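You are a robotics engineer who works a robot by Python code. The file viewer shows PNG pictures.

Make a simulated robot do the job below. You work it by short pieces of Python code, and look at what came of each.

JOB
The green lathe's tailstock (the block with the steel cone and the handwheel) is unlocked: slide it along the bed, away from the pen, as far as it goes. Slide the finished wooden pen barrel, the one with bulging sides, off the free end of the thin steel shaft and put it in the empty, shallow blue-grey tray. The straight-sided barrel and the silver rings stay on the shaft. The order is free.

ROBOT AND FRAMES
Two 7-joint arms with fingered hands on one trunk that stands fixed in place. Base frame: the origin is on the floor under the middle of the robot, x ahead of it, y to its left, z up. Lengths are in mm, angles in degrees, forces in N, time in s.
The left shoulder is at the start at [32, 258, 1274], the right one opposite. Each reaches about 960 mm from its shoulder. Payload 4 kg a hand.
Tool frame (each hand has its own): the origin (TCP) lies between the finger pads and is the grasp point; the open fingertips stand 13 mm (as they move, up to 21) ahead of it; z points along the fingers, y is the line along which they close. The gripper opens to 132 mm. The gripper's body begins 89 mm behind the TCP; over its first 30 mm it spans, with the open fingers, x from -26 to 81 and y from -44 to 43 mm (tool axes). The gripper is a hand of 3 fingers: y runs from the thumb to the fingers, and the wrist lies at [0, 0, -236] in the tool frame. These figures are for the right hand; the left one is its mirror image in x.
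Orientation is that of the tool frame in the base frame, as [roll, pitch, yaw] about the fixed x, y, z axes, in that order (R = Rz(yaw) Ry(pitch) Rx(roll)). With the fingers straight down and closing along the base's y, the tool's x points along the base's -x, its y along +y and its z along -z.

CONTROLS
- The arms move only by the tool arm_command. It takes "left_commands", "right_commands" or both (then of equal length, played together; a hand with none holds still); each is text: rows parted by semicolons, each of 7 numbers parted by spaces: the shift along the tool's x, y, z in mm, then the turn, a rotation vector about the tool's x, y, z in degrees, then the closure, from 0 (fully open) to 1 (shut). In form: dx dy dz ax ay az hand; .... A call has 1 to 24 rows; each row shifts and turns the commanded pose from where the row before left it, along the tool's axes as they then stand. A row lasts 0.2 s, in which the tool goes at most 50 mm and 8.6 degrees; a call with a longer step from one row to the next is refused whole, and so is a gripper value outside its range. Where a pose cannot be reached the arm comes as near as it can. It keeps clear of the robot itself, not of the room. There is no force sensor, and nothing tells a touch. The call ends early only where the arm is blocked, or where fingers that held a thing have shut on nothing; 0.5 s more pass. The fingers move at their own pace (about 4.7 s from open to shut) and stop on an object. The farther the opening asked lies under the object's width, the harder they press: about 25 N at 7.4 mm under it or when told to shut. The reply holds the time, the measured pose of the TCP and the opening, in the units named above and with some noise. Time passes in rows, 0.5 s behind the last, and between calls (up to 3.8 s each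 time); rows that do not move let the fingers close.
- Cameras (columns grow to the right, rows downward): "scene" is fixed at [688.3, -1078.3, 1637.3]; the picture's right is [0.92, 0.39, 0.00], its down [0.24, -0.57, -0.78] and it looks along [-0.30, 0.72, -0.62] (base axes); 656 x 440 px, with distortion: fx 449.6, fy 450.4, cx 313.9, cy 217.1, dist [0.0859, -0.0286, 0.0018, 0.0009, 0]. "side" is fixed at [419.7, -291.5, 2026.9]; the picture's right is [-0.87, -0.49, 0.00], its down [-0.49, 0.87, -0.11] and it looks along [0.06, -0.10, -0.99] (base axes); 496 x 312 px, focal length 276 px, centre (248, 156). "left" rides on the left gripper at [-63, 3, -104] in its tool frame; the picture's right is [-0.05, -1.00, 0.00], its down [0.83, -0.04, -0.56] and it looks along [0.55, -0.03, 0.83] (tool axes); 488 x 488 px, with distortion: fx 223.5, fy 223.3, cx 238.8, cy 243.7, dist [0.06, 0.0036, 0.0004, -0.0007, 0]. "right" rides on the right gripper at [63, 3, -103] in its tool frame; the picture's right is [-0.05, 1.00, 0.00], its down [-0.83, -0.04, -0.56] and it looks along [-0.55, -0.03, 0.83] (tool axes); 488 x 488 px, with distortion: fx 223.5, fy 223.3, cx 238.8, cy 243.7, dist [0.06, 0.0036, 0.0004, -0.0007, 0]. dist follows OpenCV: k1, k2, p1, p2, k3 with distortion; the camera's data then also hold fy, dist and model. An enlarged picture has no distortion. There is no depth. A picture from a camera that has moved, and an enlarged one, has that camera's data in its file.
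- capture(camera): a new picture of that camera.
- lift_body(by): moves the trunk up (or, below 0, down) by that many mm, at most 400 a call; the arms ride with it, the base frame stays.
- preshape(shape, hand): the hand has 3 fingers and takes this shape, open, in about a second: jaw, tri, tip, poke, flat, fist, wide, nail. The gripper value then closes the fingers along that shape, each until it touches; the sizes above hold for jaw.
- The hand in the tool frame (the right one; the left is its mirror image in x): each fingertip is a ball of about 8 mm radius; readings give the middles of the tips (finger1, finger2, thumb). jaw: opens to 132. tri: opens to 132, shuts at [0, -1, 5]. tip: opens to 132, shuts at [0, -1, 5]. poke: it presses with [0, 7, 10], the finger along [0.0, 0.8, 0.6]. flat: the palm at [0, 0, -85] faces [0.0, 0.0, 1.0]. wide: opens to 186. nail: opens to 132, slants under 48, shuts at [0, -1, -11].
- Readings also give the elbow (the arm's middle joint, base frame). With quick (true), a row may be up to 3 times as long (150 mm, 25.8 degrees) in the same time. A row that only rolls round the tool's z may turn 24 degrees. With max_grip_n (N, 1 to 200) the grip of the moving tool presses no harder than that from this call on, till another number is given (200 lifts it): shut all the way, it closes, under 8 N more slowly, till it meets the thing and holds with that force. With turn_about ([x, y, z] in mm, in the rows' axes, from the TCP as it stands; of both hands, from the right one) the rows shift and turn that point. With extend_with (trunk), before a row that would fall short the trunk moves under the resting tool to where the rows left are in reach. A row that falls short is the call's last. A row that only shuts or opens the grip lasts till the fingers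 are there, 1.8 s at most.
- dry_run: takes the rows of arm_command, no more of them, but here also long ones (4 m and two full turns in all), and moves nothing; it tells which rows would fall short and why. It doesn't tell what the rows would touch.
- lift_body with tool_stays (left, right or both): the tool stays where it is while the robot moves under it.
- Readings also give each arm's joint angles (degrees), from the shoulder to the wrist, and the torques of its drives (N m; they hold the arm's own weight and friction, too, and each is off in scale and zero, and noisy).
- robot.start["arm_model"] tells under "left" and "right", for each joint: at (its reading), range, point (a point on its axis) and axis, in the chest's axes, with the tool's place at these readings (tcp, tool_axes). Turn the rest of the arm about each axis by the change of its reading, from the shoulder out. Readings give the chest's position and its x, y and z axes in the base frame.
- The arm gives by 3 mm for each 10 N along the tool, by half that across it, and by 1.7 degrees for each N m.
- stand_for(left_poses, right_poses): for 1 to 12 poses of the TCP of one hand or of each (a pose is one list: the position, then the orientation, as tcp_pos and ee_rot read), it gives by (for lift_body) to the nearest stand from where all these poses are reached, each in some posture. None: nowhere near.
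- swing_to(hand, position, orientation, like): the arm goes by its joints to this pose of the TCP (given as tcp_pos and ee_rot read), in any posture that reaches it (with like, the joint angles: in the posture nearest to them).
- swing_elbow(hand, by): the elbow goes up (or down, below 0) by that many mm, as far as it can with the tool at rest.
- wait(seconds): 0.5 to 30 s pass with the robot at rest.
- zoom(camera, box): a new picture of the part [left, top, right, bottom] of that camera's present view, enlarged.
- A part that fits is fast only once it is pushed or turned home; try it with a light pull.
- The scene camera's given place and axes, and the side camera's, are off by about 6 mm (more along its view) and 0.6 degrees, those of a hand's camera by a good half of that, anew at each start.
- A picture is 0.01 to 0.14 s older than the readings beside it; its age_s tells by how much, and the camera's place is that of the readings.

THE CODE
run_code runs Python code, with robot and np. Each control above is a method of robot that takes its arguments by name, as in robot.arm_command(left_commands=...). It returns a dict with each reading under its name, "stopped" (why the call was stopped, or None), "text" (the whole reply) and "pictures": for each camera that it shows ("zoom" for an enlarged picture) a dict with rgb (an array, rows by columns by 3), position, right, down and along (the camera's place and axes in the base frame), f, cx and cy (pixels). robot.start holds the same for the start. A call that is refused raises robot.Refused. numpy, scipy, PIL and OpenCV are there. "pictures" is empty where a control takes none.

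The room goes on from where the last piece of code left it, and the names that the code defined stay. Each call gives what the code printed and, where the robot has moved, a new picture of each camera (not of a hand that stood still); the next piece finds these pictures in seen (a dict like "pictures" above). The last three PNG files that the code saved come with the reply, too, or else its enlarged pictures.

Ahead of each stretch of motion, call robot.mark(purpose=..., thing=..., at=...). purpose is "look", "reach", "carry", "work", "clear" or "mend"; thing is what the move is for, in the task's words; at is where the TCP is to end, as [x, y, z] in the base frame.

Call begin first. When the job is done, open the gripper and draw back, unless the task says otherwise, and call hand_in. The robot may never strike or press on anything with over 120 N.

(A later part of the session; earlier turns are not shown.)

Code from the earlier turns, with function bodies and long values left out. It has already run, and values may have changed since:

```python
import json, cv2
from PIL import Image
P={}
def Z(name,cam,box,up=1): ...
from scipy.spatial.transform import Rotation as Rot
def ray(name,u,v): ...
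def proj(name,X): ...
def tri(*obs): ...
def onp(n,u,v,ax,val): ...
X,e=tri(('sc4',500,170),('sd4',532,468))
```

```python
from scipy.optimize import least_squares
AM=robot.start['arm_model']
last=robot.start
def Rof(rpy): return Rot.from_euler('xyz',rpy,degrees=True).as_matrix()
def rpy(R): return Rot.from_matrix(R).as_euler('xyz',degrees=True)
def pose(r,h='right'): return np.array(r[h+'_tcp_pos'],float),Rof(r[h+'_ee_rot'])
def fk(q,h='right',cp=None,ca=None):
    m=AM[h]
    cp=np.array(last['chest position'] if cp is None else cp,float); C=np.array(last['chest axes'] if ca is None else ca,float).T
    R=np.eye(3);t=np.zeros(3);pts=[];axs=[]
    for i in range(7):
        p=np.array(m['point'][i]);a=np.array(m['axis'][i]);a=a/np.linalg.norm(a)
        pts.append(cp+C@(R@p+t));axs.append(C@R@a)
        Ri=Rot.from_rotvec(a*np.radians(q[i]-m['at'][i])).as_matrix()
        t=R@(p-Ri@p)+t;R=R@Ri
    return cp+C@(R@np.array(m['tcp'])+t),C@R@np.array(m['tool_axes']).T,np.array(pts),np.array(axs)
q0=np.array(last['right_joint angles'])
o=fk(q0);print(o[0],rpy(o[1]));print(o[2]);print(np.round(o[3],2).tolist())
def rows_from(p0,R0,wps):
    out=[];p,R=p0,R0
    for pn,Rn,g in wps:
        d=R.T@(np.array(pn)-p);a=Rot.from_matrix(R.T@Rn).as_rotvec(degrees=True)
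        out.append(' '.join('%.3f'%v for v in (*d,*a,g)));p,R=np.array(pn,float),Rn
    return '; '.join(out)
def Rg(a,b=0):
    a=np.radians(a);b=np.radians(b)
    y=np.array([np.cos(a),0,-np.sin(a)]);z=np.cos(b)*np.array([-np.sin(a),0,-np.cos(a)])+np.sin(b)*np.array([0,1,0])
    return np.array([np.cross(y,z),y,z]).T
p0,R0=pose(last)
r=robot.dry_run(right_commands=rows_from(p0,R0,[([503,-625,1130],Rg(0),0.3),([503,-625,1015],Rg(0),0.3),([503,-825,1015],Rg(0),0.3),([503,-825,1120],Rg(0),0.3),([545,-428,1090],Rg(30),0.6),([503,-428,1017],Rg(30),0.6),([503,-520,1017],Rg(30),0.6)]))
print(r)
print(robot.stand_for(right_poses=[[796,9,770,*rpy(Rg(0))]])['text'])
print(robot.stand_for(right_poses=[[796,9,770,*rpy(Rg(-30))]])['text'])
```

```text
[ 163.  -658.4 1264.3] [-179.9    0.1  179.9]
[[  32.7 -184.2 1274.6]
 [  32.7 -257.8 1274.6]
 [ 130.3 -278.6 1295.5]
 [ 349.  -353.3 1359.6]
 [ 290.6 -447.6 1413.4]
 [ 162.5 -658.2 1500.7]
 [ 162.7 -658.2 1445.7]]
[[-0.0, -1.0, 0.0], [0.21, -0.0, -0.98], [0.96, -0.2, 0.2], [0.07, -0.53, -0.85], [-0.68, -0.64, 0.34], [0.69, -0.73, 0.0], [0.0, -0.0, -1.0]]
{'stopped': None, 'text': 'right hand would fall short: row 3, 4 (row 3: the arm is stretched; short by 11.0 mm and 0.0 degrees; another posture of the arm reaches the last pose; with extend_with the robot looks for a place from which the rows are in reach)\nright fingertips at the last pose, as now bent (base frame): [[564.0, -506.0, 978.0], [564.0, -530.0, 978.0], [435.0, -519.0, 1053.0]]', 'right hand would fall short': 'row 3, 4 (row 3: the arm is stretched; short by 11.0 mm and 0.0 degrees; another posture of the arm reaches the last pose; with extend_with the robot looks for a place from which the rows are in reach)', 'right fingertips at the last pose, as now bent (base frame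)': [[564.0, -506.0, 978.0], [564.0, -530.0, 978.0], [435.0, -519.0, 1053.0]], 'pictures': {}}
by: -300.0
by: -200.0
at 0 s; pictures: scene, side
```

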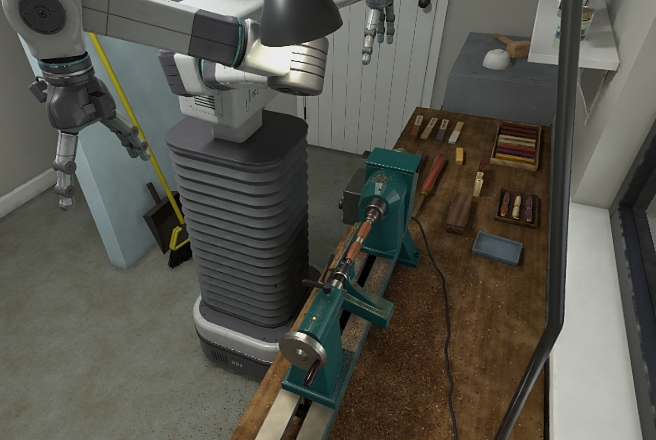

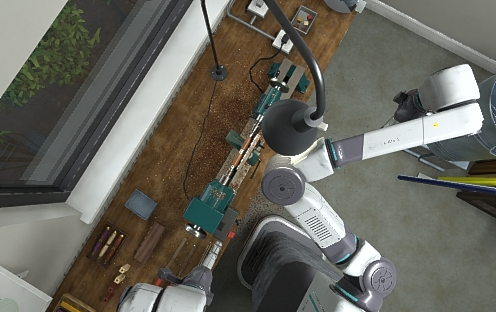

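```python
LIM=np.array(AM['right']['range'])
LAMP=[(np.array([404,-449,1440.]),64),(np.array([397,-451,1470.]),58),(np.array([382,-456,1530.]),35),(np.array([410,-505,1600.]),15)]
def segd(a,b,c):
    t=np.clip((c-a)@(b-a)/((b-a)@(b-a)),0,1);return np.linalg.norm(a+t*(b-a)-c)
def caps(o):
    p,R,pts,ax=o
    return [(pts[1],pts[3],55),(pts[3]-45*ax[3],pts[3]+45*ax[3],52),(pts[3],pts[5],45),(pts[5]-25*ax[5],pts[5]+25*ax[5],50),(pts[5],p-110*R[:,2],50)]
def lampc(o): return min(segd(a,b,c)-r-rc for a,b,r in caps(o) for c,rc in LAMP)
def ik(p,R,q,h='right',cp=None,ca=None,w=0.02,extra=None):
    q=np.clip(q,LIM[:,0]+1e-3,LIM[:,1]-1e-3)
    def f(x):
        o=fk(x,h,cp,ca)
        e=np.r_[o[0]-p,5*Rot.from_matrix(R.T@o[1]).as_rotvec(degrees=True),w*(x-q)]
        return e if extra is None else np.r_[e,extra(o)]
    s=least_squares(f,q,bounds=(LIM[:,0],LIM[:,1]),max_nfev=60)
    return s.x,np.linalg.norm(s.fun[:6])
print('now',lampc(fk(q0)))
def sim(wps,q,dz=0,n=6,h='right'):
    cp=np.array(last['chest position'])+[0,0,dz]
    p,R=fk(q,h,cp)[:2]
    for pn,Rn in wps:
        rv=Rot.from_matrix(R.T@Rn).as_rotvec()
        for s in np.linspace(0,1,n+1)[1:]:
            q,e=ik(p+(np.array(pn)-p)*s,R@Rot.from_rotvec(rv*s).as_matrix(),q,h,cp)
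            o=fk(q,h,cp);print(o[0],'q',q,'e %.1f'%e,'elb',o[2][3],'lamp %.0f'%lampc(o))
        p,R=np.array(pn,float),Rn;print()
    return q
W=[([470,-625,1110],Rg(-20)),([503,-625,1015],Rg(-20)),([503,-825,1015],Rg(-20)),([480,-800,1120],Rg(-20)),([545,-428,1090],Rg(30)),([503,-428,1017],Rg(30)),([503,-520,1017],Rg(30))]
sim(W,q0,0,4)
print('-----')
sim(W,q0,-120,4)
```

```text
now 2.5210840213994317
[ 239.8 -650.1 1225.7] q [101.    7.4  64.1 116.2  73.8 114.  -15.2] e 0.0 elb [ 361.6 -329.6 1329.9] lamp 3
[ 316.5 -641.7 1187.2] q [ 98.6   2.2  71.6 115.   84.9 112.7  17.4] e 0.0 elb [ 369.  -301.  1312.8] lamp 2
[ 393.3 -633.4 1148.6] q [ 97.7  -3.1  79.6 113.   96.  106.2  49.3] e 0.0 elb [ 372.4 -270.4 1303.5] lamp 4
[ 470. -625. 1110.] q [ 97.   -7.9  87.2 109.3 105.6  95.8  79.8] e 0.0 elb [ 372.9 -242.6 1295.2] lamp 17

[ 478.2 -625.  1086.3] q [ 95.4  -8.   89.5 108.3 108.   93.7  80.3] e 0.0 elb [ 373.4 -242.  1284.4] lamp 34
[ 486.5 -625.  1062.5] q [ 93.8  -7.9  91.7 107.1 110.3  91.6  80.8] e 0.0 elb [ 373.5 -242.1 1273.6] lamp 52
[ 494.7 -625.  1038.8] q [ 92.2  -7.8  93.8 105.6 112.4  89.4  81.4] e 0.0 elb [ 373.4 -242.8 1263. ] lamp 69
[ 503. -625. 1015.] q [ 90.6  -7.6  95.9 103.8 114.5  87.2  82. ] e 0.0 elb [ 372.9 -244.2 1252.3] lamp 87

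[ 503. -675. 1015.] q [ 90.5   0.9  95.7  95.1 113.8  87.2  82.2] e 0.0 elb [ 371.2 -294.4 1251.7] lamp 85
[ 503. -725. 1015.] q [ 90.3   9.7  95.7  84.9 113.   86.6  83.6] e 0.0 elb [ 361.6 -345.8 1251.5] lamp 63
[ 503. -775. 1015.] q [ 90.1  19.2  95.8  72.5 112.   85.6  86.3] e 0.0 elb [ 342.3 -399.3 1251.4] lamp 46
[ 503. -825. 1015.] q [ 89.7  30.7  96.4  55.7 110.6  83.6  91.2] e 0.0 elb [ 307.8 -458.3 1251.3] lamp 57

[ 497.3 -818.8 1041.2] q [ 92.   28.5  93.9  60.2 109.9  86.3  89.9] e 0.0 elb [ 316.  -447.7 1263.6] lamp 42
[ 491.5 -812.5 1067.5] q [ 94.2  26.7  91.5  63.9 109.   88.9  88.9] e 0.0 elb [ 322.  -438.7 1275.7] lamp 30
[ 485.8 -806.3 1093.7] q [ 96.3  25.2  89.1  66.9 107.9  91.5  88.2] e 0.0 elb [ 326.4 -430.9 1287.6] lamp 19
[ 480. -800. 1120.] q [ 98.2  23.9  86.6  69.4 106.8  93.9  87.7] e 0.0 elb [ 329.5 -424.3 1299.4] lamp 10

[ 496.3 -707.  1112.5] q [94.6  9.  81.4 80.1 98.3 98.3 92. ] e 0.0 elb [ 363.3 -341.5 1283.8] lamp 27
[ 512.5 -614.  1105. ] q [ 91.3  -2.8  76.8  83.3  89.1 103.5  99.1] e 0.0 elb [ 373.5 -271.8 1266.8] lamp 36
[ 528.7 -521.  1097.5] q [ 88.7 -11.5  73.5  80.3  80.6 110.5 107.7] e 0.0 elb [ 371.1 -219.7 1253.5] lamp 76
[ 545. -428. 1090.] q [ 92.5 -17.5  80.5  70.7  68.2 115.  119.5] e 0.0 elb [ 366.1 -185.2 1272.3] lamp 129

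[ 534.5 -428.  1071.8] q [ 90.9 -19.3  81.1  74.4  68.5 113.  118.3] e 0.0 elb [ 363.5 -175.2 1262.9] lamp 138
[ 524.  -428.  1053.5] q [ 89.4 -20.8  81.8  77.8  69.  111.1 117.3] e 0.0 elb [ 360.7 -166.3 1253.8] lamp 146
[ 513.5 -428.  1035.3] q [ 87.9 -22.2  82.5  80.8  69.6 109.2 116.4] e 0.0 elb [ 357.7 -158.4 1244.9] lamp 155
[ 503. -428. 1017.] q [ 82.1 -23.   77.5  83.8  74.4 110.8 114.5] e 0.0 elb [ 352.1 -153.4 1215.4] lamp 169

[ 503. -451. 1017.] q [ 82.3 -19.9  77.6  81.7  74.5 110.4 113.4] e 0.0 elb [ 357.4 -171.3 1215.4] lamp 162
[ 503. -474. 1017.] q [ 82.5 -16.6  77.8  79.4  74.7 110.  112.6] e 0.0 elb [ 361.9 -190.1 1215.7] lamp 154
[ 503. -497. 1017.] q [ 82.8 -13.3  78.   76.7  74.9 109.6 112. ] e 0.0 elb [ 365.5 -209.9 1216.3] lamp 147
[ 503. -520. 1017.] q [ 83.   -9.8  78.1  73.7  75.2 109.3 111.6] e 0.0 elb [ 368.  -230.6 1217.4] lamp 140

-----
[ 239.8 -650.1 1135.7] q [104.6   7.7  61.4 113.3  70.4 115.  -14.5] e 0.0 elb [ 356.9 -331.  1231.9] lamp 75
[ 316.5 -641.7 1127.2] q [105.3   3.1  66.5 110.3  78.1 115.   18.7] e 0.0 elb [ 361.1 -305.2 1234. ] lamp 61
[ 393.3 -633.4 1118.6] q [104.6  -1.1  71.1 107.3  88.  112.3  51.6] e 0.0 elb [ 365.  -281.3 1228.2] lamp 52
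[ 470. -625. 1110.] q [104.1  -5.3  75.6 103.4  96.5 105.3  84. ] e 0.0 elb [ 366.9 -256.7 1223.4] lamp 46

[ 478.2 -625.  1086.3] q [102.3  -5.9  77.7 103.8  98.7 103.3  84.3] e 0.0 elb [ 369.  -253.8 1211.8] lamp 63
[ 486.5 -625.  1062.5] q [100.6  -6.3  79.9 103.9 100.9 101.3  84.7] e 0.0 elb [ 370.8 -251.3 1200.4] lamp 82
[ 494.7 -625.  1038.8] q [ 98.9  -6.7  82.1 103.7 103.1  99.3  85.1] e 0.0 elb [ 372.  -249.5 1189.2] lamp 100
[ 503. -625. 1015.] q [ 97.2  -6.9  84.2 103.2 105.3  97.2  85.5] e 0.0 elb [ 373.  -248.2 1178.2] lamp 119

[ 503. -675. 1015.] q [ 98.    1.5  84.8  94.4 105.5  96.6  85.7] e 0.0 elb [ 370.4 -298.  1181.9] lamp 125
[ 503. -725. 1015.] q [ 98.7  10.2  85.4  84.1 105.6  95.5  87. ] e 0.0 elb [ 360.  -349.1 1185.4] lamp 123
[ 503. -775. 1015.] q [ 99.7  19.8  85.9  71.4 105.5  94.   89.8] e 0.0 elb [ 339.8 -402.6 1188.4] lamp 107
[ 503. -825. 1015.] q [100.9  31.5  86.5  54.1 104.9  91.8  95. ] e 0.0 elb [ 303.5 -462.2 1190.4] lamp 114

[ 497.3 -818.8 1041.2] q [103.1  30.1  84.1  56.6 104.   94.2  94.4] e 0.0 elb [ 306.8 -455.1 1202.9] lamp 102
[ 491.5 -812.5 1067.5] q [105.3  28.9  81.8  58.4 102.9  96.5  94. ] e 0.0 elb [ 308.5 -449.3 1215.2] lamp 91
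[ 485.8 -806.3 1093.7] q [107.5  28.   79.4  59.6 101.8  98.7  93.8] e 0.0 elb [ 308.8 -444.5 1227.6] lamp 81
[ 480. -800. 1120.] q [109.7  27.2  77.1  60.3 100.7 100.9  93.9] e 0.0 elb [ 307.8 -440.6 1240. ] lamp 73

[ 496.3 -707.  1112.5] q [104.3  12.6  72.4  71.8  92.5 107.   95.5] e 0.0 elb [ 350.5 -361.3 1223.3] lamp 66
[ 512.5 -614.  1105. ] q [100.1   1.3  68.2  75.6  83.8 113.4  99.6] e 0.0 elb [ 368.4 -294.7 1203.1] lamp 62
[ 528.7 -521.  1097.5] q [103.5  -9.2  74.9  72.8  67.8 115.  107.8] e 0.0 elb [ 366.6 -233.3 1220.2] lamp 84
[ 545. -428. 1090.] q [114.8 -13.5  98.9  62.4  45.8 115.  124.9] e 0.0 elb [ 349.7 -208.9 1271. ] lamp 120

[ 534.5 -428.  1071.8] q [114.3 -15.9  99.6  67.7  45.7 112.1 123.4] e 0.0 elb [ 348.7 -194.9 1266.9] lamp 129
[ 524.  -428.  1053.5] q [113.7 -17.9 100.3  72.4  45.8 109.3 122.1] e 0.0 elb [ 347.6 -182.9 1262.4] lamp 137
[ 513.5 -428.  1035.3] q [113.  -19.7 101.1  76.7  46.1 106.6 121. ] e 0.0 elb [ 346.6 -172.6 1257.7] lamp 146
[ 503. -428. 1017.] q [112.3 -21.2 101.9  80.6  46.5 104.  120. ] e 0.0 elb [ 345.6 -163.5 1252.6] lamp 155

[ 503. -451. 1017.] q [111.9 -18.2 101.3  78.4  46.1 103.6 118.9] e 0.0 elb [ 350.6 -181.3 1252. ] lamp 146
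[ 503. -474. 1017.] q [111.5 -15.  100.8  76.   45.8 103.4 118. ] e 0.0 elb [ 354.9 -200.  1250.9] lamp 138
[ 503. -497. 1017.] q [111.  -11.6 100.2  73.2  45.6 103.4 117.3] e 0.0 elb [ 358.2 -219.6 1249.4] lamp 130
[ 503. -520. 1017.] q [110.5  -8.2  99.7  70.1  45.5 103.5 116.7] e 0.0 elb [ 360.6 -240.2 1247.3] lamp 123
at 0 s; pictures: none, as the robot has not moved
```

```python
import time
def sf(h,p,R):
    r=robot.stand_for(**{h+'_poses':[[*map(float,p),*map(float,rpy(R))]]})
    return r.get('by',r['text'])
t=time.time()
Rh=Rg(-90)
for z in (1300,1100,900,700):
    print(z,[(x,sf('right',[x,-258,z],Rh)) for x in (850,900,950,1000,1050,1100,1150,1200)],time.time()-t)
for a in (0,20,30):
    print('left barrel a',a,[(b,sf('left',[503,-428,1017],Rg(a,b))) for b in (0,-15,-30,-45,-60)])
print(time.time()-t)
Z('sc6','scene',[335,135,445,275],1.5)
Z('sd5','side',[170,170,260,250],2)
Z('l2','left',[230,0,410,180],2)
```

```text
1300 [(850, 0.0), (900, -200.0), (950, -200.0), (1000, None), (1050, None), (1100, None), (1150, None), (1200, None)] 0.9279558658599854
1100 [(850, -100.0), (900, -200.0), (950, -300.0), (1000, -300.0), (1050, -300.0), (1100, None), (1150, None), (1200, None)] 1.8779380321502686
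900 [(850, -200.0), (900, -200.0), (950, -300.0), (1000, -300.0), (1050, -300.0), (1100, -300.0), (1150, None), (1200, None)] 2.9105706214904785
700 [(850, -300.0), (900, -300.0), (950, -300.0), (1000, -300.0), (1050, -300.0), (1100, None), (1150, None), (1200, None)] 3.8779044151306152
left barrel a 0 [(0, None), (-15, None), (-30, None), (-45, -100.0), (-60, -100.0)]
left barrel a 20 [(0, None), (-15, None), (-30, None), (-45, None), (-60, -100.0)]
left barrel a 30 [(0, None), (-15, None), (-30, None), (-45, None), (-60, None)]
5.858083486557007
sc6 {'f': 1430.8, 'cx': 87.4, 'cy': 260.2, 'rgb': (444, 656, 3)}
sd5 {'f': 1075.2, 'cx': 376.7, 'cy': -54.6, 'rgb': (312, 496, 3)}
l2 {'f': 627.5, 'cx': 24.4, 'cy': 651.4, 'rgb': (488, 488, 3)}
at 0 s; pictures: scene, side, sc6.png, sd5.png, l2.png
```

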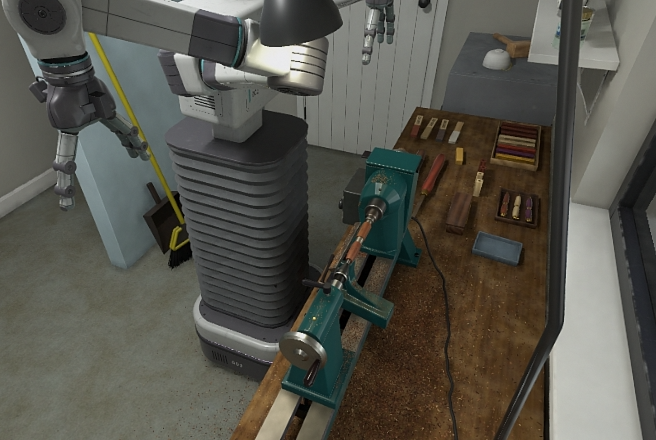

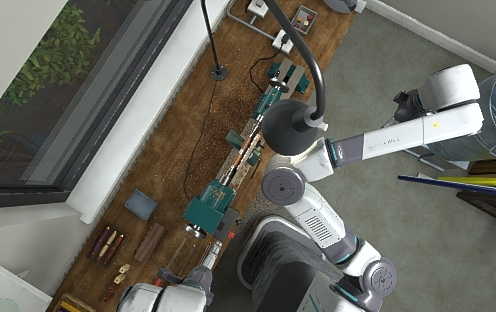

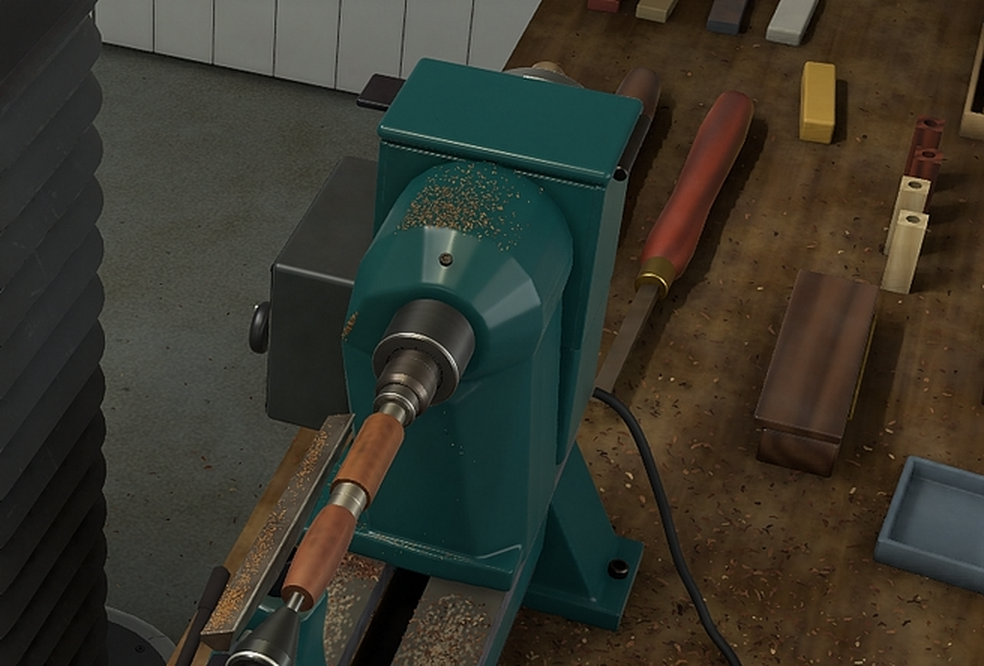

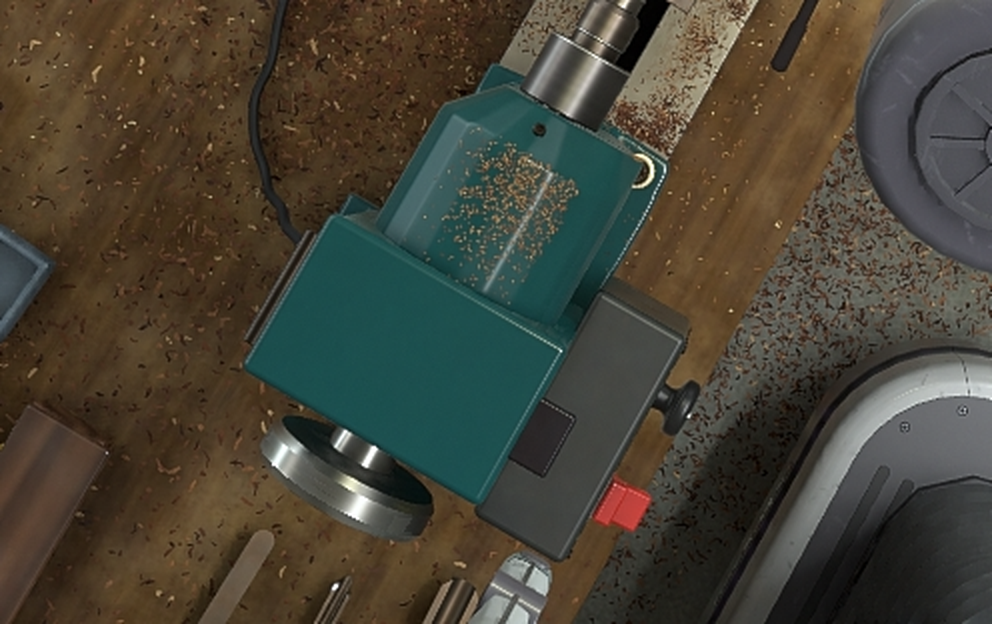

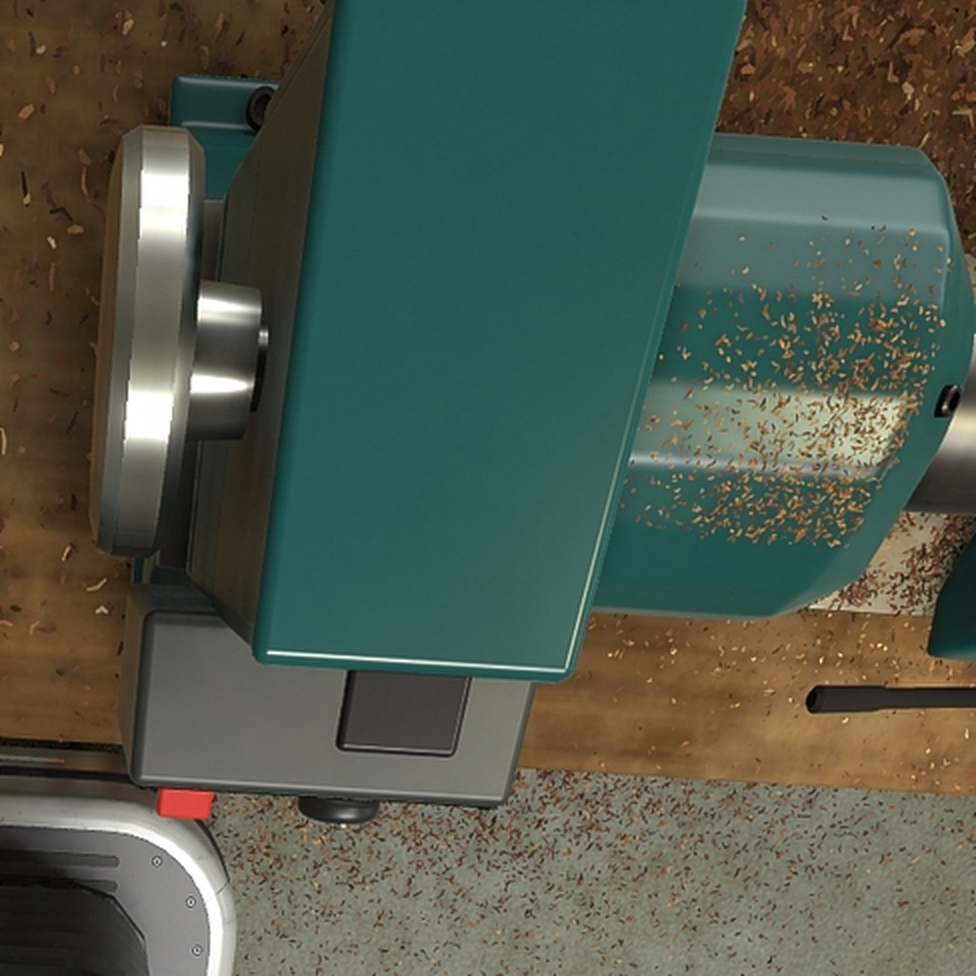

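```python
print(tri(('sc6',379,126),('sd5',564,349),('l2',570,675)))
print(tri(('sc6',422,58),('sd5',484,502),('l2',262,660)))
print(tri(('sc6',611,178),('sd5',333,213)))
print(tri(('sc6',643,100),('sd5',246,365)))
print('screw',tri(('sc6',446,259),('sd5',540,130),('l2',948,401)))
print('rest hs corner',tri(('sd1',421,487),('z1',367,156),('l1',718,588)))
print('ctrl box',tri(('sd5',563,558),('l2',135,785)))
# reach boundary per stand: hand horizontal forward
def bound(z,lev):
    lo,hi=700,1200
    for i in range(7):
        m=(lo+hi)/2;b=sf('right',[m,-258,z],Rh)
        if b is not None and abs(b)<=abs(lev)+1: lo=m
        else: hi=m
    return round(lo),sf('right',[lo,-258,z],Rh)
for lev in (0,-100,-200,-300):
    print(lev,[(z,bound(z,lev)) for z in (1274+lev,1174+lev,1024+lev,874+lev)])
```

```text
(array([ 443.4, -173.7, 1075.3]), array([1.9, 4.2, 3.9]))
(array([ 442.5, -100.8, 1075.8]), array([2.1, 3.6, 4.1]))
(array([ 562.8, -171.5, 1070.8]), array([1.7, 1.7]))
(array([ 561.9,  -97. , 1073.7]), array([1.7, 1.7]))
screw (array([ 501.1, -249.1, 1057.6]), array([1.6, 4.1, 4.5]))
rest hs corner (array([ 484.5, -329.4, 1017.6]), array([4.2, 1.5, 4. ]))
ctrl box (array([ 400.6,  -81.5, 1019.3]), array([1.2, 1.2]))
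0 [(1274, (852, 0.0)), (1174, (845, 0.0)), (1024, (798, 0.0)), (874, (700, -100.0))]
-100 [(1174, (888, -100.0)), (1074, (880, -100.0)), (924, (837, -100.0)), (774, (739, -100.0))]
-200 [(1074, (938, -200.0)), (974, (934, -200.0)), (824, (891, -200.0)), (674, (802, -200.0))]
-300 [(974, (1095, -300.0)), (874, (1098, -300.0)), (724, (1071, -300.0)), (574, (1012, -300.0))]
at 0 s; pictures: scene, side
```

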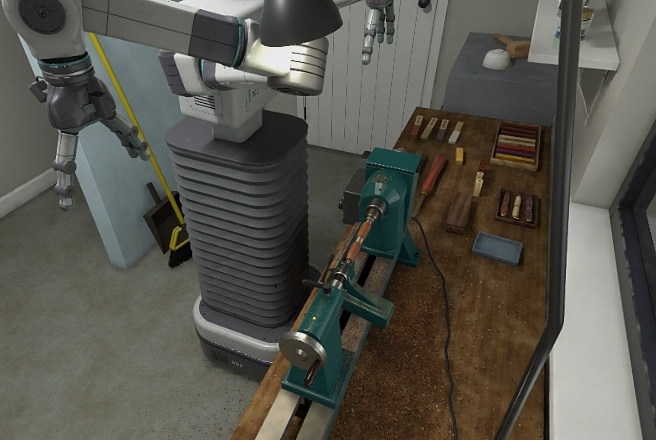

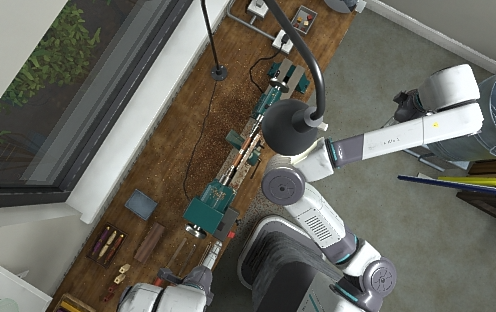

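```python
def show(r):
    global last
    last=r
    print(r['text'])
robot.mark(purpose='reach',thing='tailstock',at=[503,-628,1020])
r=robot.lift_body(by=-140);show(r)
o=fk(np.array(r['right_joint angles']));print(o[0],lampc(o))
```

```text
time: 2.2
left_tcp_pos: [408.8, -54.2, 1162.5]
left_ee_rot: [179.8, -0.1, -180.0]
left_finger_gap: 131.7
left_shape: jaw
left_fingertips: [[-11.9, 74.1, 4.9], [12.3, 74.5, 5.5], [0.5, -75.4, 3.4]]
left_joint angles: [120.4, 8.9, -67.5, 85.9, -73.3, 115.4, -5.8]
left_joint torques: [12.22, 5.28, 6.78, -1.85, 0.87, 0.0, 0.01]
left_elbow: [404.4, 282.8, 1231.0]
right_tcp_pos: [164.1, -659.5, 1122.3]
right_ee_rot: [179.7, 0.0, 180.0]
right_finger_gap: 131.9
right_shape: jaw
right_fingertips: [[11.4, 74.2, 5.2], [-11.9, 74.5, 5.0], [0.5, -75.0, 4.1]]
right_joint angles: [123.4, 14.1, 55.5, 117.2, 58.1, 105.1, -51.6]
right_joint torques: [10.62, -4.74, -8.33, -4.09, 0.87, -0.01, -0.02]
right_elbow: [382.1, -366.1, 1245.1]
trunk travel left (down, up): [-162.0, 299.0]
chest position: [49.2, -2.3, 1128.9]
chest axes: [[0.9731, 0.0003, -0.2304], [0.0001, 1.0, 0.0017], [0.2304, -0.0016, 0.9731]]
[ 160.  -658.2 1125.3] 70.94297588985927
at 2 s; pictures: scene, right, left, side
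```

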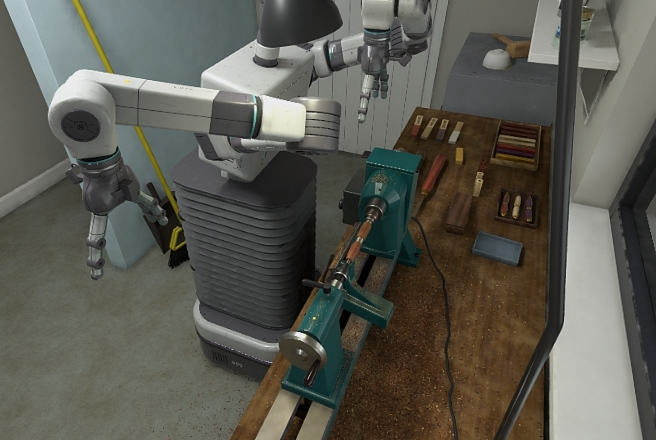

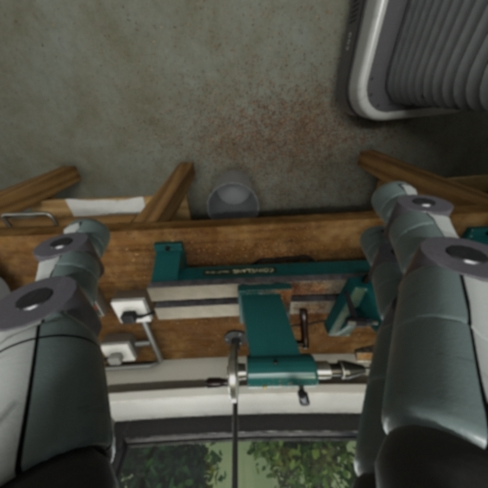

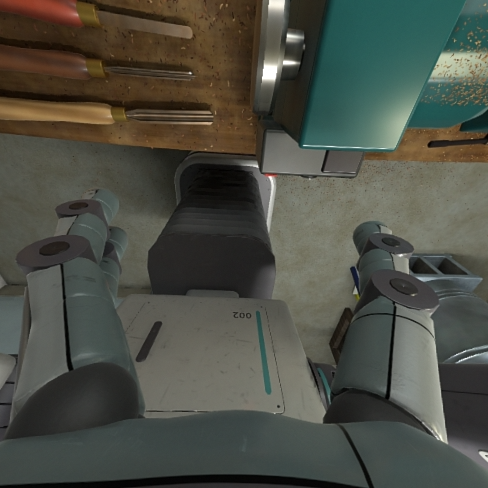

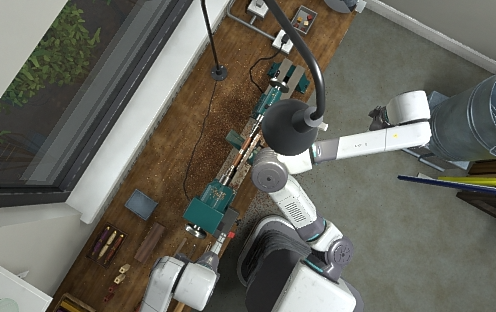

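```python
Z('r4','right',[195,275,375,415],2)
qR=np.array(last['right_joint angles']);qL=np.array(last['left_joint angles'])
def Rzy(z,y):
    z=np.array(z,float);z/=np.linalg.norm(z);y=np.array(y,float);y=y-z*(y@z);y/=np.linalg.norm(y)
    return np.array([np.cross(y,z),y,z]).T
def Rzx(z,x):
    z=np.array(z,float);z/=np.linalg.norm(z);x=np.array(x,float);x=x-z*(x@z);x/=np.linalg.norm(x)
    return np.array([x,np.cross(z,x),z]).T
W=[([487,-628,1112],Rg(-10)),([503,-628,1020],Rg(-10)),([503,-825,1020],Rg(-10)),([490,-810,1110],Rg(-10)),([540,-428,1080],Rg(30)),([503,-428,1017],Rg(30)),([503,-520,1017],Rg(30))]
q1=sim(W,qR,0,2)
H=np.array([600,-130,1190.])
print('vertical barrel')
sim([(H,Rzx([0.45,0.89,0],[0,0,1]))],q1,0,4)
RL=Rzy([0.5,-0.87,0],[0,0,-1])
RT=Rzy([0.25,-0.2,-1],[-1,0,0])
sim([(H-150*RL[:,2],RL),(H,RL),([770,20,900],RT),([790,10,770],RT)],qL,0,3,'left')
print('barrel along x')
H=np.array([600,-130,1150.])
sim([(H,Rzx([0.2,0.8,-0.5],[-1,0,0]))],q1,0,4)
RL=Rzy([0.2,-0.8,-0.5],[-1,0,0])
sim([(H-150*RL[:,2],RL),(H,RL),([770,20,900],RT),([790,10,770],RT)],qL,0,3,'left')
RL=Rzy([0.2,-0.8,-0.5],[1,0,0]);RT=Rzy([0.25,-0.2,-1],[1,0,0])
sim([(H-150*RL[:,2],RL),(H,RL),([770,20,900],RT),([790,10,770],RT)],qL,0,3,'left')
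```

```text
r4 {'f': 616.5, 'cx': 120.3, 'cy': -26.3, 'rgb': (488, 488, 3)}
[ 323.5 -643.1 1118.7] q [115.6   4.5  61.1 110.9  70.6 115.   13.4] e 0.0 elb [ 409.7 -312.5 1208.6] lamp 59
[ 487. -628. 1112.] q [113.6  -2.1  67.5  98.2  86.2 112.2  83.1] e 0.0 elb [ 417.1 -274.8 1195. ] lamp 52

[ 495. -628. 1066.] q [109.8  -3.6  71.3 101.   89.8 108.8  83.1] e 0.0 elb [ 421.8 -266.5 1171.1] lamp 88
[ 503. -628. 1020.] q [106.3  -4.9  75.2 102.8  93.7 105.3  83.5] e 0.0 elb [ 424.4 -259.7 1148.3] lamp 125

[ 503.  -726.5 1020. ] q [109.   11.6  77.3  83.9  95.6 102.9  85.6] e 0.0 elb [ 408.5 -356.6 1161.8] lamp 140
[ 503. -825. 1020.] q [113.3  32.1  78.5  54.1  96.6  99.3  94.3] e 0.0 elb [ 350.2 -465.1 1175.5] lamp 112

[ 496.5 -817.5 1065. ] q [117.5  31.7  74.5  54.   94.8 102.9  94.4] e 0.0 elb [ 347.  -462.4 1197.2] lamp 93
[ 490. -810. 1110.] q [122.   31.8  70.6  52.1  93.1 106.2  95.3] e 0.0 elb [ 339.4 -462.4 1219.6] lamp 75

[ 515. -619. 1095.] q [111.8   0.5  66.8  79.5  74.2 115.   92.7] e 0.0 elb [ 418.1 -289.9 1184.5] lamp 90
[ 540. -428. 1080.] q [123.4 -22.3  89.8  79.1  44.8 115.  112.6] e 0.0 elb [ 390.5 -158.6 1234.2] lamp 153

[ 521.5 -428.  1048.5] q [131.5 -23.  104.3  85.3  37.6 104.8 117.5] e 0.0 elb [ 373.5 -153.6 1268.9] lamp 149
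[ 503. -428. 1017.] q [135.7 -23.  112.4  91.2  34.3  97.3 120. ] e 0.0 elb [ 364.  -152.3 1285.4] lamp 150

[ 503. -474. 1017.] q [134.2 -16.9 110.5  86.9  33.1  96.5 117.8] e 0.0 elb [ 375.7 -187.7 1284.2] lamp 132
[ 503. -520. 1017.] q [132.8 -10.5 108.8  81.5  32.2  96.4 115.9] e 0.0 elb [ 384.5 -225.7 1280.2] lamp 115

vertical barrel
[ 527.2 -422.5 1060.2] q [142.3 -10.7 114.9  87.7  44.7 107.6 121. ] e 0.0 elb [ 355.6 -222.9 1325.1] lamp 71
[ 551.5 -325.  1103.5] q [151.  -13.8 123.2 100.5  62.6 111.5 127.5] e 0.0 elb [ 322.7 -202.8 1359. ] lamp 54
[ 575.8 -227.5 1146.8] q [159.9 -18.6 136.6 116.1  86.7 109.3 132.4] e 0.0 elb [ 283.6 -170.5 1384. ] lamp 77
[ 608.2 -170.7 1192.6] q [159.4 -23.  147.  120.4 115.1 113.7 135.2] e 48.1 elb [ 283.6 -141.3 1372.3] lamp 126

[ 445.   -34.8 1173.2] q [108.7  26.8 -56.3 102.7 -80.7  93.9  -2. ] e 0.0 elb [ 396.   388.1 1169.3] lamp 384
[ 485.1  -17.4 1181.6] q [ 89.8  42.3 -45.1 117.1 -88.9  66.2  -0.1] e 0.0 elb [ 348.5  470.1 1081.3] lamp 445
[ 525.3    0.1 1190. ] q [  66.1   49.4  -36.3  124.8 -101.2   32.     3.2] e 0.0 elb [ 287.4  503.8 1000. ] lamp 489

[ 550.2  -43.3 1190. ] q [  70.3   40.2  -40.5  119.1 -109.    34.3    6.4] e 0.0 elb [326.2 461.9 993.7] lamp 453
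[ 575.1  -86.6 1190. ] q [  73.5   32.   -43.9  112.5 -114.4   35.1    7.4] e 0.0 elb [355.7 419.9 992.9] lamp 420
[ 600. -130. 1190.] q [  76.3   24.5  -46.8  104.9 -117.8   34.6    6.9] e 0.0 elb [378.2 378.3 996.7] lamp 390

[ 656.7  -80.  1093.3] q [  78.6   26.3  -48.5  100.8 -123.3   55.6   26.8] e 0.0 elb [ 379.5  387.5 1009.8] lamp 456
[713.3 -30.  996.7] q [  82.8   21.7  -52.2   83.6 -121.3   73.2   34.3] e 0.0 elb [ 395.5  360.6 1026.6] lamp 485
[770.  20. 900.] q [  88.7    8.6  -54.3   47.6 -121.3   85.6   31.9] e 0.0 elb [ 417.8  283.6 1054.4] lamp 541

[776.7  16.7 856.7] q [  86.2    7.1  -55.1   44.1 -122.4   81.3   30.2] e 0.0 elb [ 415.   274.7 1039.6] lamp 563
[783.3  13.3 813.3] q [  84.2    4.9  -55.5   38.8 -123.4   76.6   27.8] e 0.0 elb [ 412.2  261.3 1027.5] lamp 588
[790.  10. 770.] q [  82.8    1.5  -55.4   31.1 -124.2   71.3   24.2] e 0.0 elb [ 409.5  241.4 1019.7] lamp 614

barrel along x
[ 527.3 -422.5 1050.3] q [148.4 -19.8 118.3  97.5  41.7  90.2  98.6] e 0.0 elb [ 326.6 -169.4 1344.5] lamp 78
[ 551.5 -325.  1083.5] q [161.8 -23.  129.9 108.1  53.8  87.3  81.3] e 0.0 elb [ 269.1 -147.8 1385.9] lamp 62
[ 575.8 -227.5 1116.8] q [170.  -22.  142.4 114.2  68.4  86.9  62.8] e 0.0 elb [ 233.8 -148.6 1407.7] lamp 74
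[ 606.  -146.6 1152.7] q [164.7 -23.  147.  110.5  86.2  98.7  42.5] e 20.3 elb [ 259.5 -141.3 1389.7] lamp 113

[ 459.5  -36.7 1185.7] q [113.5  19.2 -62.7  83.4 -68.3 104.2  13.8] e 0.0 elb [ 406.3  343.3 1194.7] lamp 366
[ 514.2  -21.1 1206.8] q [106.1  29.3 -57.6  86.3 -66.4  88.1  35.7] e 0.0 elb [ 392.3  401.  1154.1] lamp 422
[ 568.9   -5.6 1227.8] q [100.2  38.1 -54.5  92.9 -70.5  68.2  62.8] e 0.0 elb [ 367.8  447.7 1125.2] lamp 461

[ 579.3  -47.  1201.8] q [ 99.4  33.6 -57.5  91.5 -74.   64.5  63.8] e 0.0 elb [ 382.2  424.2 1118.9] lamp 433
[ 589.6  -88.5 1175.9] q [ 98.7  28.8 -60.4  89.  -77.4  61.   64.3] e 0.0 elb [ 395.4  397.7 1112.6] lamp 409
[ 600. -130. 1150.] q [ 97.9  23.6 -63.1  85.5 -80.3  57.7  64.5] e 0.0 elb [ 406.7  368.2 1106.2] lamp 389

[ 656.7  -80.  1066.7] q [ 99.1  23.5 -69.   76.2 -82.8  66.7  54.6] e 0.0 elb [ 407.5  366.6 1110.1] lamp 463
[713.3 -30.  983.3] q [100.4  20.  -75.9  63.8 -88.   72.6  45.1] e 0.0 elb [ 413.8  345.7 1113.3] lamp 497
[770.  20. 900.] q [100.5  12.2 -83.2  46.1 -94.6  75.   34.8] e 0.0 elb [ 422.7  299.1 1109.4] lamp 541

[776.7  16.7 856.7] q [ 97.3  10.2 -84.   42.5 -95.4  71.4  33. ] e 0.0 elb [ 422.6  287.6 1089.8] lamp 564
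[783.3  13.3 813.3] q [ 94.    7.4 -84.5  37.1 -95.9  67.8  30.3] e 0.0 elb [ 421.3  271.1 1070.2] lamp 588
[790.  10. 770.] q [ 90.7   3.4 -84.6  29.3 -95.9  64.2  26.2] e 0.0 elb [ 417.9  247.1 1051. ] lamp 614

[ 459.5  -36.7 1185.7] q [117.6  20.  -61.5  94.9 -84.  103.5 -36.7] e 0.0 elb [ 398.7  348.4 1217.8] lamp 352
[ 514.2  -21.1 1206.8] q [107.   30.6 -53.   99.5 -87.2  87.2 -71.4] e 0.0 elb [ 387.5  409.4 1160.5] lamp 405
[ 568.9   -5.6 1227.8] q [  92.3   31.8  -42.    92.4  -79.8   76.4 -115. ] e 0.0 elb [ 383.   419.4 1088.2] lamp 461

[ 579.3  -47.  1201.8] q [  91.4   27.8  -45.2   91.1  -83.5   72.7 -114.5] e 0.0 elb [ 393.2  396.7 1080.1] lamp 433
[ 589.6  -88.5 1175.9] q [  90.7   23.4  -48.4   88.8  -87.    69.2 -114.5] e 0.0 elb [ 402.3  371.5 1072.6] lamp 409
[ 600. -130. 1150.] q [  90.1   18.7  -51.4   85.3  -90.2   65.8 -114.8] e 0.0 elb [ 409.7  343.8 1065.9] lamp 389

[ 656.7  -80.  1066.7] q [  91.8   19.9  -57.    76.1  -92.6   73.8 -125.1] e 0.0 elb [ 409.5  349.2 1073.4] lamp 463
[713.3 -30.  983.3] q [  93.9   17.9  -63.9   63.9  -98.2   78.6 -135.2] e 0.0 elb [ 414.1  335.4 1081.6] lamp 497
[770.  20. 900.] q [  95.5   11.3  -71.2   46.5 -105.6   79.4 -145.8] e 0.0 elb [ 421.5  295.4 1086.4] lamp 541

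[776.7  16.7 856.7] q [  92.6    9.5  -72.    42.9 -106.6   75.5 -147.7] e 0.0 elb [ 420.3  284.7 1068.9] lamp 564
[783.3  13.3 813.3] q [  89.9    6.9  -72.6   37.6 -107.3   71.5 -150.3] e 0.0 elb [ 418.2  269.1 1052.6] lamp 588
[790.  10. 770.] q [  87.5    3.   -72.5   29.8 -107.6   67.1 -154.3] e 0.0 elb [ 414.9  246.  1038.4] lamp 614
at 2 s; pictures: r4.png
```

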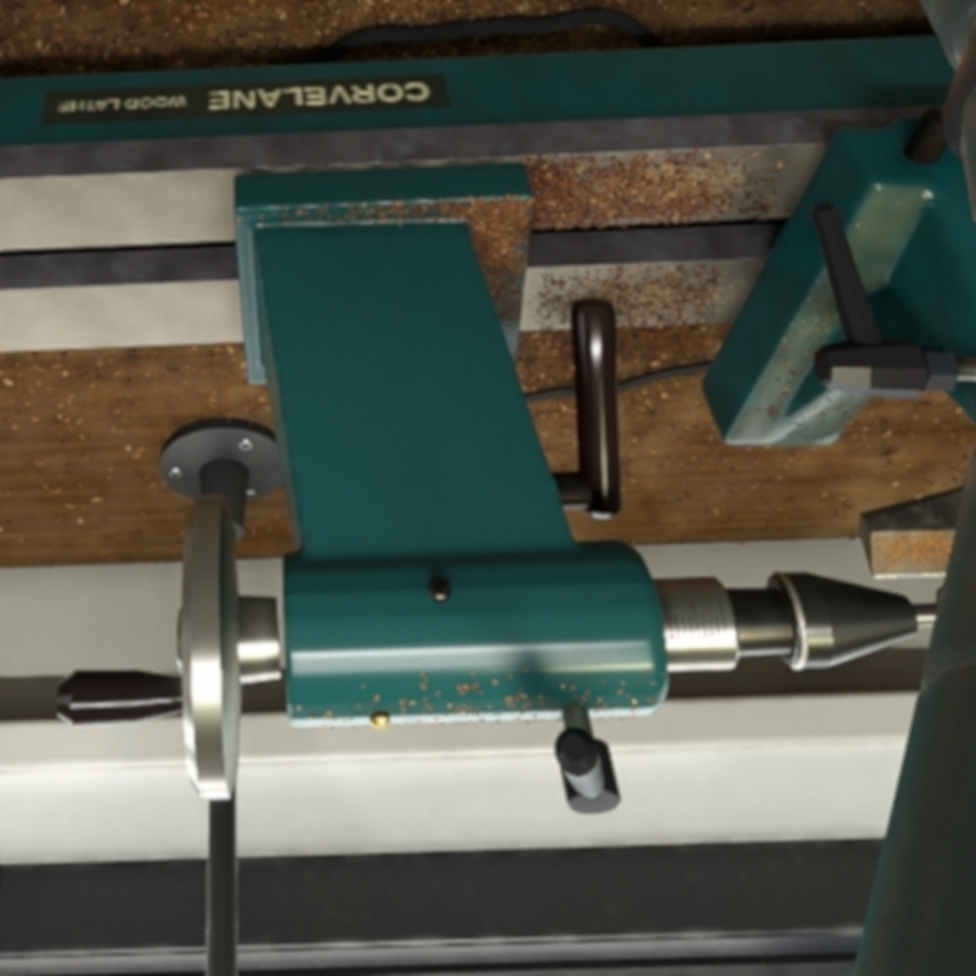

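```python
BOX=[(np.array([442,-250,750.]),np.array([563,-62,1076.])),(np.array([378,-190,900.]),np.array([442,-80,1022.])),(np.array([440,-880,750.]),np.array([560,-250,1030.])),(np.array([455,-900,750.]),np.array([550,-680,1075.])),(np.array([370,-1500,0.]),np.array([950,900,755.]))]
def boxc(o):
    m=1e9
    for a,b,r in caps(o):
        X=a+np.linspace(0,1,8)[:,None]*(b-a)
        for lo,hi in BOX:
            m=min(m,np.linalg.norm(X-np.clip(X,lo,hi),axis=1).min()-r)
    return m
def armarm(o1,o2):
    m=1e9;t=np.linspace(0,1,7)[:,None]
    for a,b,r in caps(o1):
        for c,d,s in caps(o2):
            m=min(m,np.linalg.norm((a+t*(b-a))[:,None]-(c+t*(d-c))[None],axis=2).min()-r-s)
    return m
def hand_opt(qr0,ql0,qlt,sgn,ang=105,seedL=None):
    def f(x):
        a=fk(x[:7]);b=fk(x[7:],'left')
        an=np.degrees(np.arccos(np.clip(a[1][:,2]@b[1][:,2],-1,1)))
        h=lambda v:max(v,0)
        return np.r_[a[0]-b[0],300*(a[1][:,0]-sgn*b[1][:,1]),3*h(ang-an),h(70-lampc(a)),h(60-boxc(a)),h(60-boxc(b)),h(1100-a[0][2]),h(600-a[0][0]),h(60-armarm(a,b)),
            0.05*(x[:7]-qr0)*[1.5,1.5,1.5,1,.7,.7,.5],0.03*(x[7:]-ql0),0.03*(x[7:]-qlt)]
    lo=np.r_[LIM[:,0],LIM[:,0]]+10;hi=np.r_[LIM[:,1],LIM[:,1]]-10
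    s=least_squares(f,np.clip(np.r_[qr0,seedL],lo+1,hi-1),bounds=(lo,hi),max_nfev=60)
    a=fk(s.x[:7]);b=fk(s.x[7:],'left')
    print('cost %.1f'%s.cost,'H',a[0],'qR',s.x[:7],'qL',s.x[7:]);print('  xR',np.round(a[1][:,0],2).tolist(),'yR',np.round(a[1][:,1],2).tolist(),'zR',np.round(a[1][:,2],2).tolist(),'zL',np.round(b[1][:,2],2).tolist(),'xL',np.round(b[1][:,0],2).tolist(),'elbs',a[2][3],b[2][3])
    return s.x
qr0=np.array([120,-10,88,81,45,110,112.])
for q7 in (112,-68):
  qr0[6]=q7
  for sgn in (1,-1):
    for seed,qlt in (([98,10,-63,60,-80,30,64],[90,3,-84,29,-96,64,26]),([98,10,-63,60,-80,30,-115],[90,3,-84,29,-96,64,-154])):
        print(q7,sgn,seed[-1]);hand_opt(qr0,qL,np.array(qlt),sgn,105,np.array(seed,float))
```

```text
112 1 64
cost 12.9 H [ 747.6 -262.8 1100. ] qR [130.2 -12.4 114.9  54.6  80.2 105.   40.9] qL [ 93.8  -1.4 -77.7  44.9 -37.1  31.8  11.4]
  xR [-0.96, -0.24, -0.14] yR [-0.28, 0.87, 0.41] zR [0.03, 0.43, -0.9] zL [0.26, -0.95, -0.16] xL [-0.1, -0.19, 0.98] elbs [ 391.4 -213.3 1263.1] [ 419.7  219.2 1073. ]
112 1 -115
cost 24.3 H [ 664.7 -334.7 1150.1] qR [148.  -13.  127.7 106.  105.6 105.  162. ] qL [ 110.6   -2.8  -83.4   62.6 -106.4   24.3 -134.3]
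  xR [0.48, 0.04, 0.88] yR [0.69, -0.64, -0.34] zR [0.55, 0.76, -0.34] zL [0.52, -0.82, -0.24] xL [0.71, 0.57, -0.41] elbs [ 336.7 -206.1 1344.9] [ 418.6  210.3 1169. ]
112 -1 64
cost 15.9 H [ 690.4 -360.  1166.3] qR [143.7 -12.7 123.3 100.9 112.  105.  162. ] qL [103.   -9.4 -74.5  50.8 -98.2  20.5  20.6]
  xR [0.4, 0.07, 0.91] yR [0.68, -0.69, -0.24] zR [0.61, 0.72, -0.33] zL [0.5, -0.85, -0.15] xL [-0.77, -0.51, 0.38] elbs [ 351.6 -209.3 1327.6] [ 414.4  172.7 1128.7]
112 -1 -115
cost 20.5 H [ 722.5 -270.1 1100. ] qR [135.2 -12.1 122.3  66.6  80.1 105.   31.5] qL [  92.8   -1.9  -65.7   49.1  -73.6   38.7 -146.1]
  xR [-0.95, -0.23, -0.23] yR [-0.32, 0.78, 0.54] zR [0.05, 0.59, -0.81] zL [0.3, -0.9, -0.31] xL [0.13, 0.36, -0.92] elbs [ 379.4 -212.9 1286.5] [ 419.6  217.9 1073.6]
-68 1 64
cost 13.6 H [ 742.1 -283.2 1143. ] qR [135.4 -12.3 117.6  68.1  90.9 104.8  14.4] qL [ 94.7  -3.3 -63.   52.8 -98.9  29.   43.1]
  xR [-0.78, -0.35, -0.52] yR [-0.59, 0.69, 0.42] zR [0.21, 0.63, -0.75] zL [0.52, -0.83, -0.21] xL [-0.36, -0.43, 0.83] elbs [ 377.7 -212.9 1289.4] [ 420.2  210.5 1086. ]
-68 1 -115
cost 20.9 H [ 732.  -262.5 1100. ] qR [ 133.6  -12.1  120.8   61.1   78.7  105.  -139.9] qL [  90.3   -4.7  -60.1   42.7  -67.5   44.  -154.7]
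  xR [0.97, 0.19, 0.14] yR [0.23, -0.83, -0.51] zR [0.02, 0.53, -0.85] zL [0.22, -0.94, -0.27] xL [0.08, 0.29, -0.95] elbs [ 383.7 -213.4 1278.6] [ 415.7  203.4 1062.1]
-68 -1 64
cost 12.7 H [ 741.4 -258.8 1100. ] qR [ 131.4  -12.3  117.2   53.5   75.7  105.  -133.8] qL [ 92.4  -2.  -74.9  43.1 -35.9  36.8  11.2]
  xR [0.98, 0.19, 0.07] yR [0.2, -0.9, -0.39] zR [-0.01, 0.4, -0.92] zL [0.2, -0.97, -0.14] xL [-0.04, -0.15, 0.99] elbs [ 388.8 -213.1 1268.5] [ 418.2  216.  1066.1]
-68 -1 -115
cost 19.0 H [ 696.6 -319.6 1171. ] qR [143.6 -12.  118.7  73.5  78.1 105.    6. ] qL [ 104.9   -2.   -75.8   62.  -119.7   21.3  -94.9]
  xR [-0.75, -0.46, -0.48] yR [-0.64, 0.69, 0.33] zR [0.18, 0.55, -0.81] zL [0.57, -0.81, -0.11] xL [0.34, 0.35, -0.87] elbs [ 351.2 -214.5 1329.3] [ 422.3  215.9 1139.4]
at 2 s; pictures: none, as the robot has not moved
```

```python
from scipy.special import comb
FL=np.diag([-1.,-1,1])
def Rf(a,b=0): return Rg(a,b)@FL
CMD={h:pose(last,h) for h in('left','right')};G={'left':0.,'right':0.}
def path(h,ctrl,R1,g1,n,ease=True,rw=(0,1)):
    p0,R0=CMD[h];C=np.array([p0]+[np.array(c,float) for c in ctrl]);k=len(C)-1
    rv=Rot.from_matrix(R0.T@R1).as_rotvec()
    w=np.ones(n)
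    if ease and n>=5: w[0]=w[-1]=0.4;w[1]=w[-2]=0.8
    S=np.cumsum(w)/w.sum();out=[]
    for s in S:
        p=sum(comb(k,i)*s**i*(1-s)**(k-i)*C[i] for i in range(k+1))
        sr=np.clip((s-rw[0])/(rw[1]-rw[0]),0,1)
        out.append((p,R0@Rot.from_rotvec(rv*sr).as_matrix(),g1))
    return out
def go(dry=False,kw={},**w):
    a={h+'_commands':rows_from(*CMD[h],w[h]) for h in w}
    if dry:
        r=robot.dry_run(**a);print(r['text']);return r
    r=robot.arm_command(**a,**kw);show(r)
    for h in w:
        p,R=pose(r,h);e=p-w[h][-1][0];ea=Rot.from_matrix(R@w[h][-1][1].T).as_rotvec(degrees=True)
        print(h,'err',e,ea)
        CMD[h]=(np.array(w[h][-1][0],float),w[h][-1][1]) if not r['stopped'] else (p,R);G[h]=w[h][-1][2]
    o=fk(np.array(r['right_joint angles']));print('stopped',r['stopped'],'lamp',lampc(o),'box',boxc(o))
    return r
print('screw',tri(('r2',682,623),('r4',440,589)))
for u,v in ((287,640),(664,622),(237,640),(183,640)): print(onp('r4',u,v,0,503))
RLh=Rzy([0.2,-0.97,-0.17],[-0.98,-0.2,0]);H=np.array([740,-258,1100.])
TS=np.array([503.,-634,1021]);RT=Rf(-10)
pre=TS-85*RT[:,2]
wr=path('right',[[400,-640,1135],pre],RT,0.35,16)
wl=path('left',[[560,-40,1240],H-150*RLh[:,2]],RLh,0.36,16)
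print(Rot.from_matrix(CMD['left'][1].T@RLh).magnitude()*57.3)
d=go(True,right=wr,left=wl)
```

```text
screw (array([ 466.6, -617.8, 1025.7]), array([0.2, 0.2]))
[ 503.  -664.2 1020.6]
[ 503.  -544.3 1018.8]
[ 503.  -680.1 1020.1]
[ 503.  -697.4 1019.5]
122.30342138077653
every row is in reach
left fingertips at the last pose, as now bent (base frame): [[640.0, -131.0, 1112.0], [641.0, -135.0, 1136.0], [786.0, -101.0, 1124.0]]
right fingertips at the last pose, as now bent (base frame): [[418.0, -646.0, 1087.0], [418.0, -622.0, 1087.0], [564.0, -634.0, 1114.0]]
at 2 s; pictures: scene, side
```

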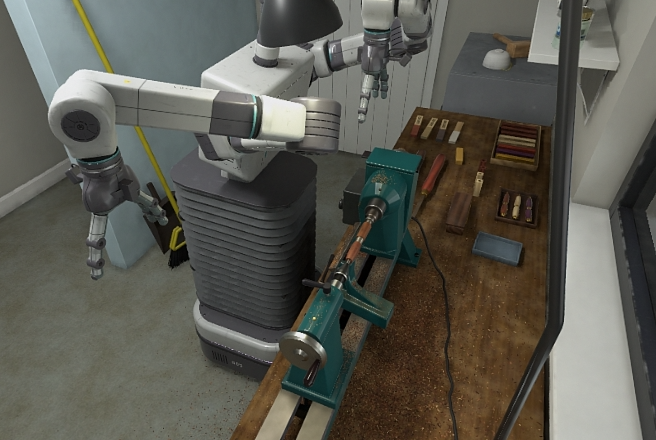

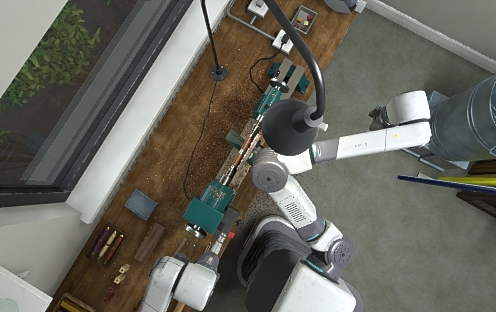

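```python
wr=path('right',[[400,-640,1135],pre],RT,0.35,18)
wl=path('left',[[560,-40,1240],H-150*RLh[:,2]],RLh,0.36,18)
robot.mark(purpose='reach',thing='tailstock',at=TS.tolist())
r=go(right=wr,left=wl)
```

```text
time: 6.9
left_tcp_pos: [711.8, -112.9, 1124.4]
left_ee_rot: [-179.6, -80.1, -78.7]
left_finger_gap: 83.6
left_shape: jaw
left_fingertips: [[-11.0, 50.1, 5.7], [12.9, 50.5, 6.0], [-0.4, -52.3, 5.1]]
left_joint angles: [87.8, 22.4, -65.6, 70.7, -50.4, 41.1, 30.9]
left_joint torques: [17.47, 2.73, 7.04, 1.86, 1.29, -0.28, -0.07]
left_elbow: [402.4, 357.6, 1045.7]
right_tcp_pos: [490.9, -634.4, 1102.0]
right_ee_rot: [-169.8, -0.2, -90.0]
right_finger_gap: 83.9
right_shape: jaw
right_fingertips: [[12.5, 51.2, 5.1], [-11.9, 51.0, 5.8], [-0.7, -51.7, 4.3]]
right_joint angles: [131.0, -5.5, 83.6, 98.0, 71.6, 95.1, -94.4]
right_joint torques: [18.17, -4.66, -9.09, -4.1, 0.98, 0.02, 0.0]
right_elbow: [385.4, -256.5, 1283.5]
left joints allow a turn about the tool's z of: [210.0, -210.0]
right joints allow a turn about the tool's z of: [260.0, -100.0]
trunk travel left (down, up): [-162.0, 299.0]
chest position: [52.4, -1.5, 1128.5]
chest axes: [[0.9727, 0.0002, -0.232], [0.0, 1.0, 0.001], [0.232, -0.0009, 0.9727]]
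right err [ 2.7 -0.4 -2.7] [-0.2 -0.2  0. ]
left err [ 1.7  0.3 -1. ] [ 0.2 -0.   0. ]
stopped None lamp 18.98256713350004 box 97.28045289529831
at 7 s; pictures: scene, right, left, side
```

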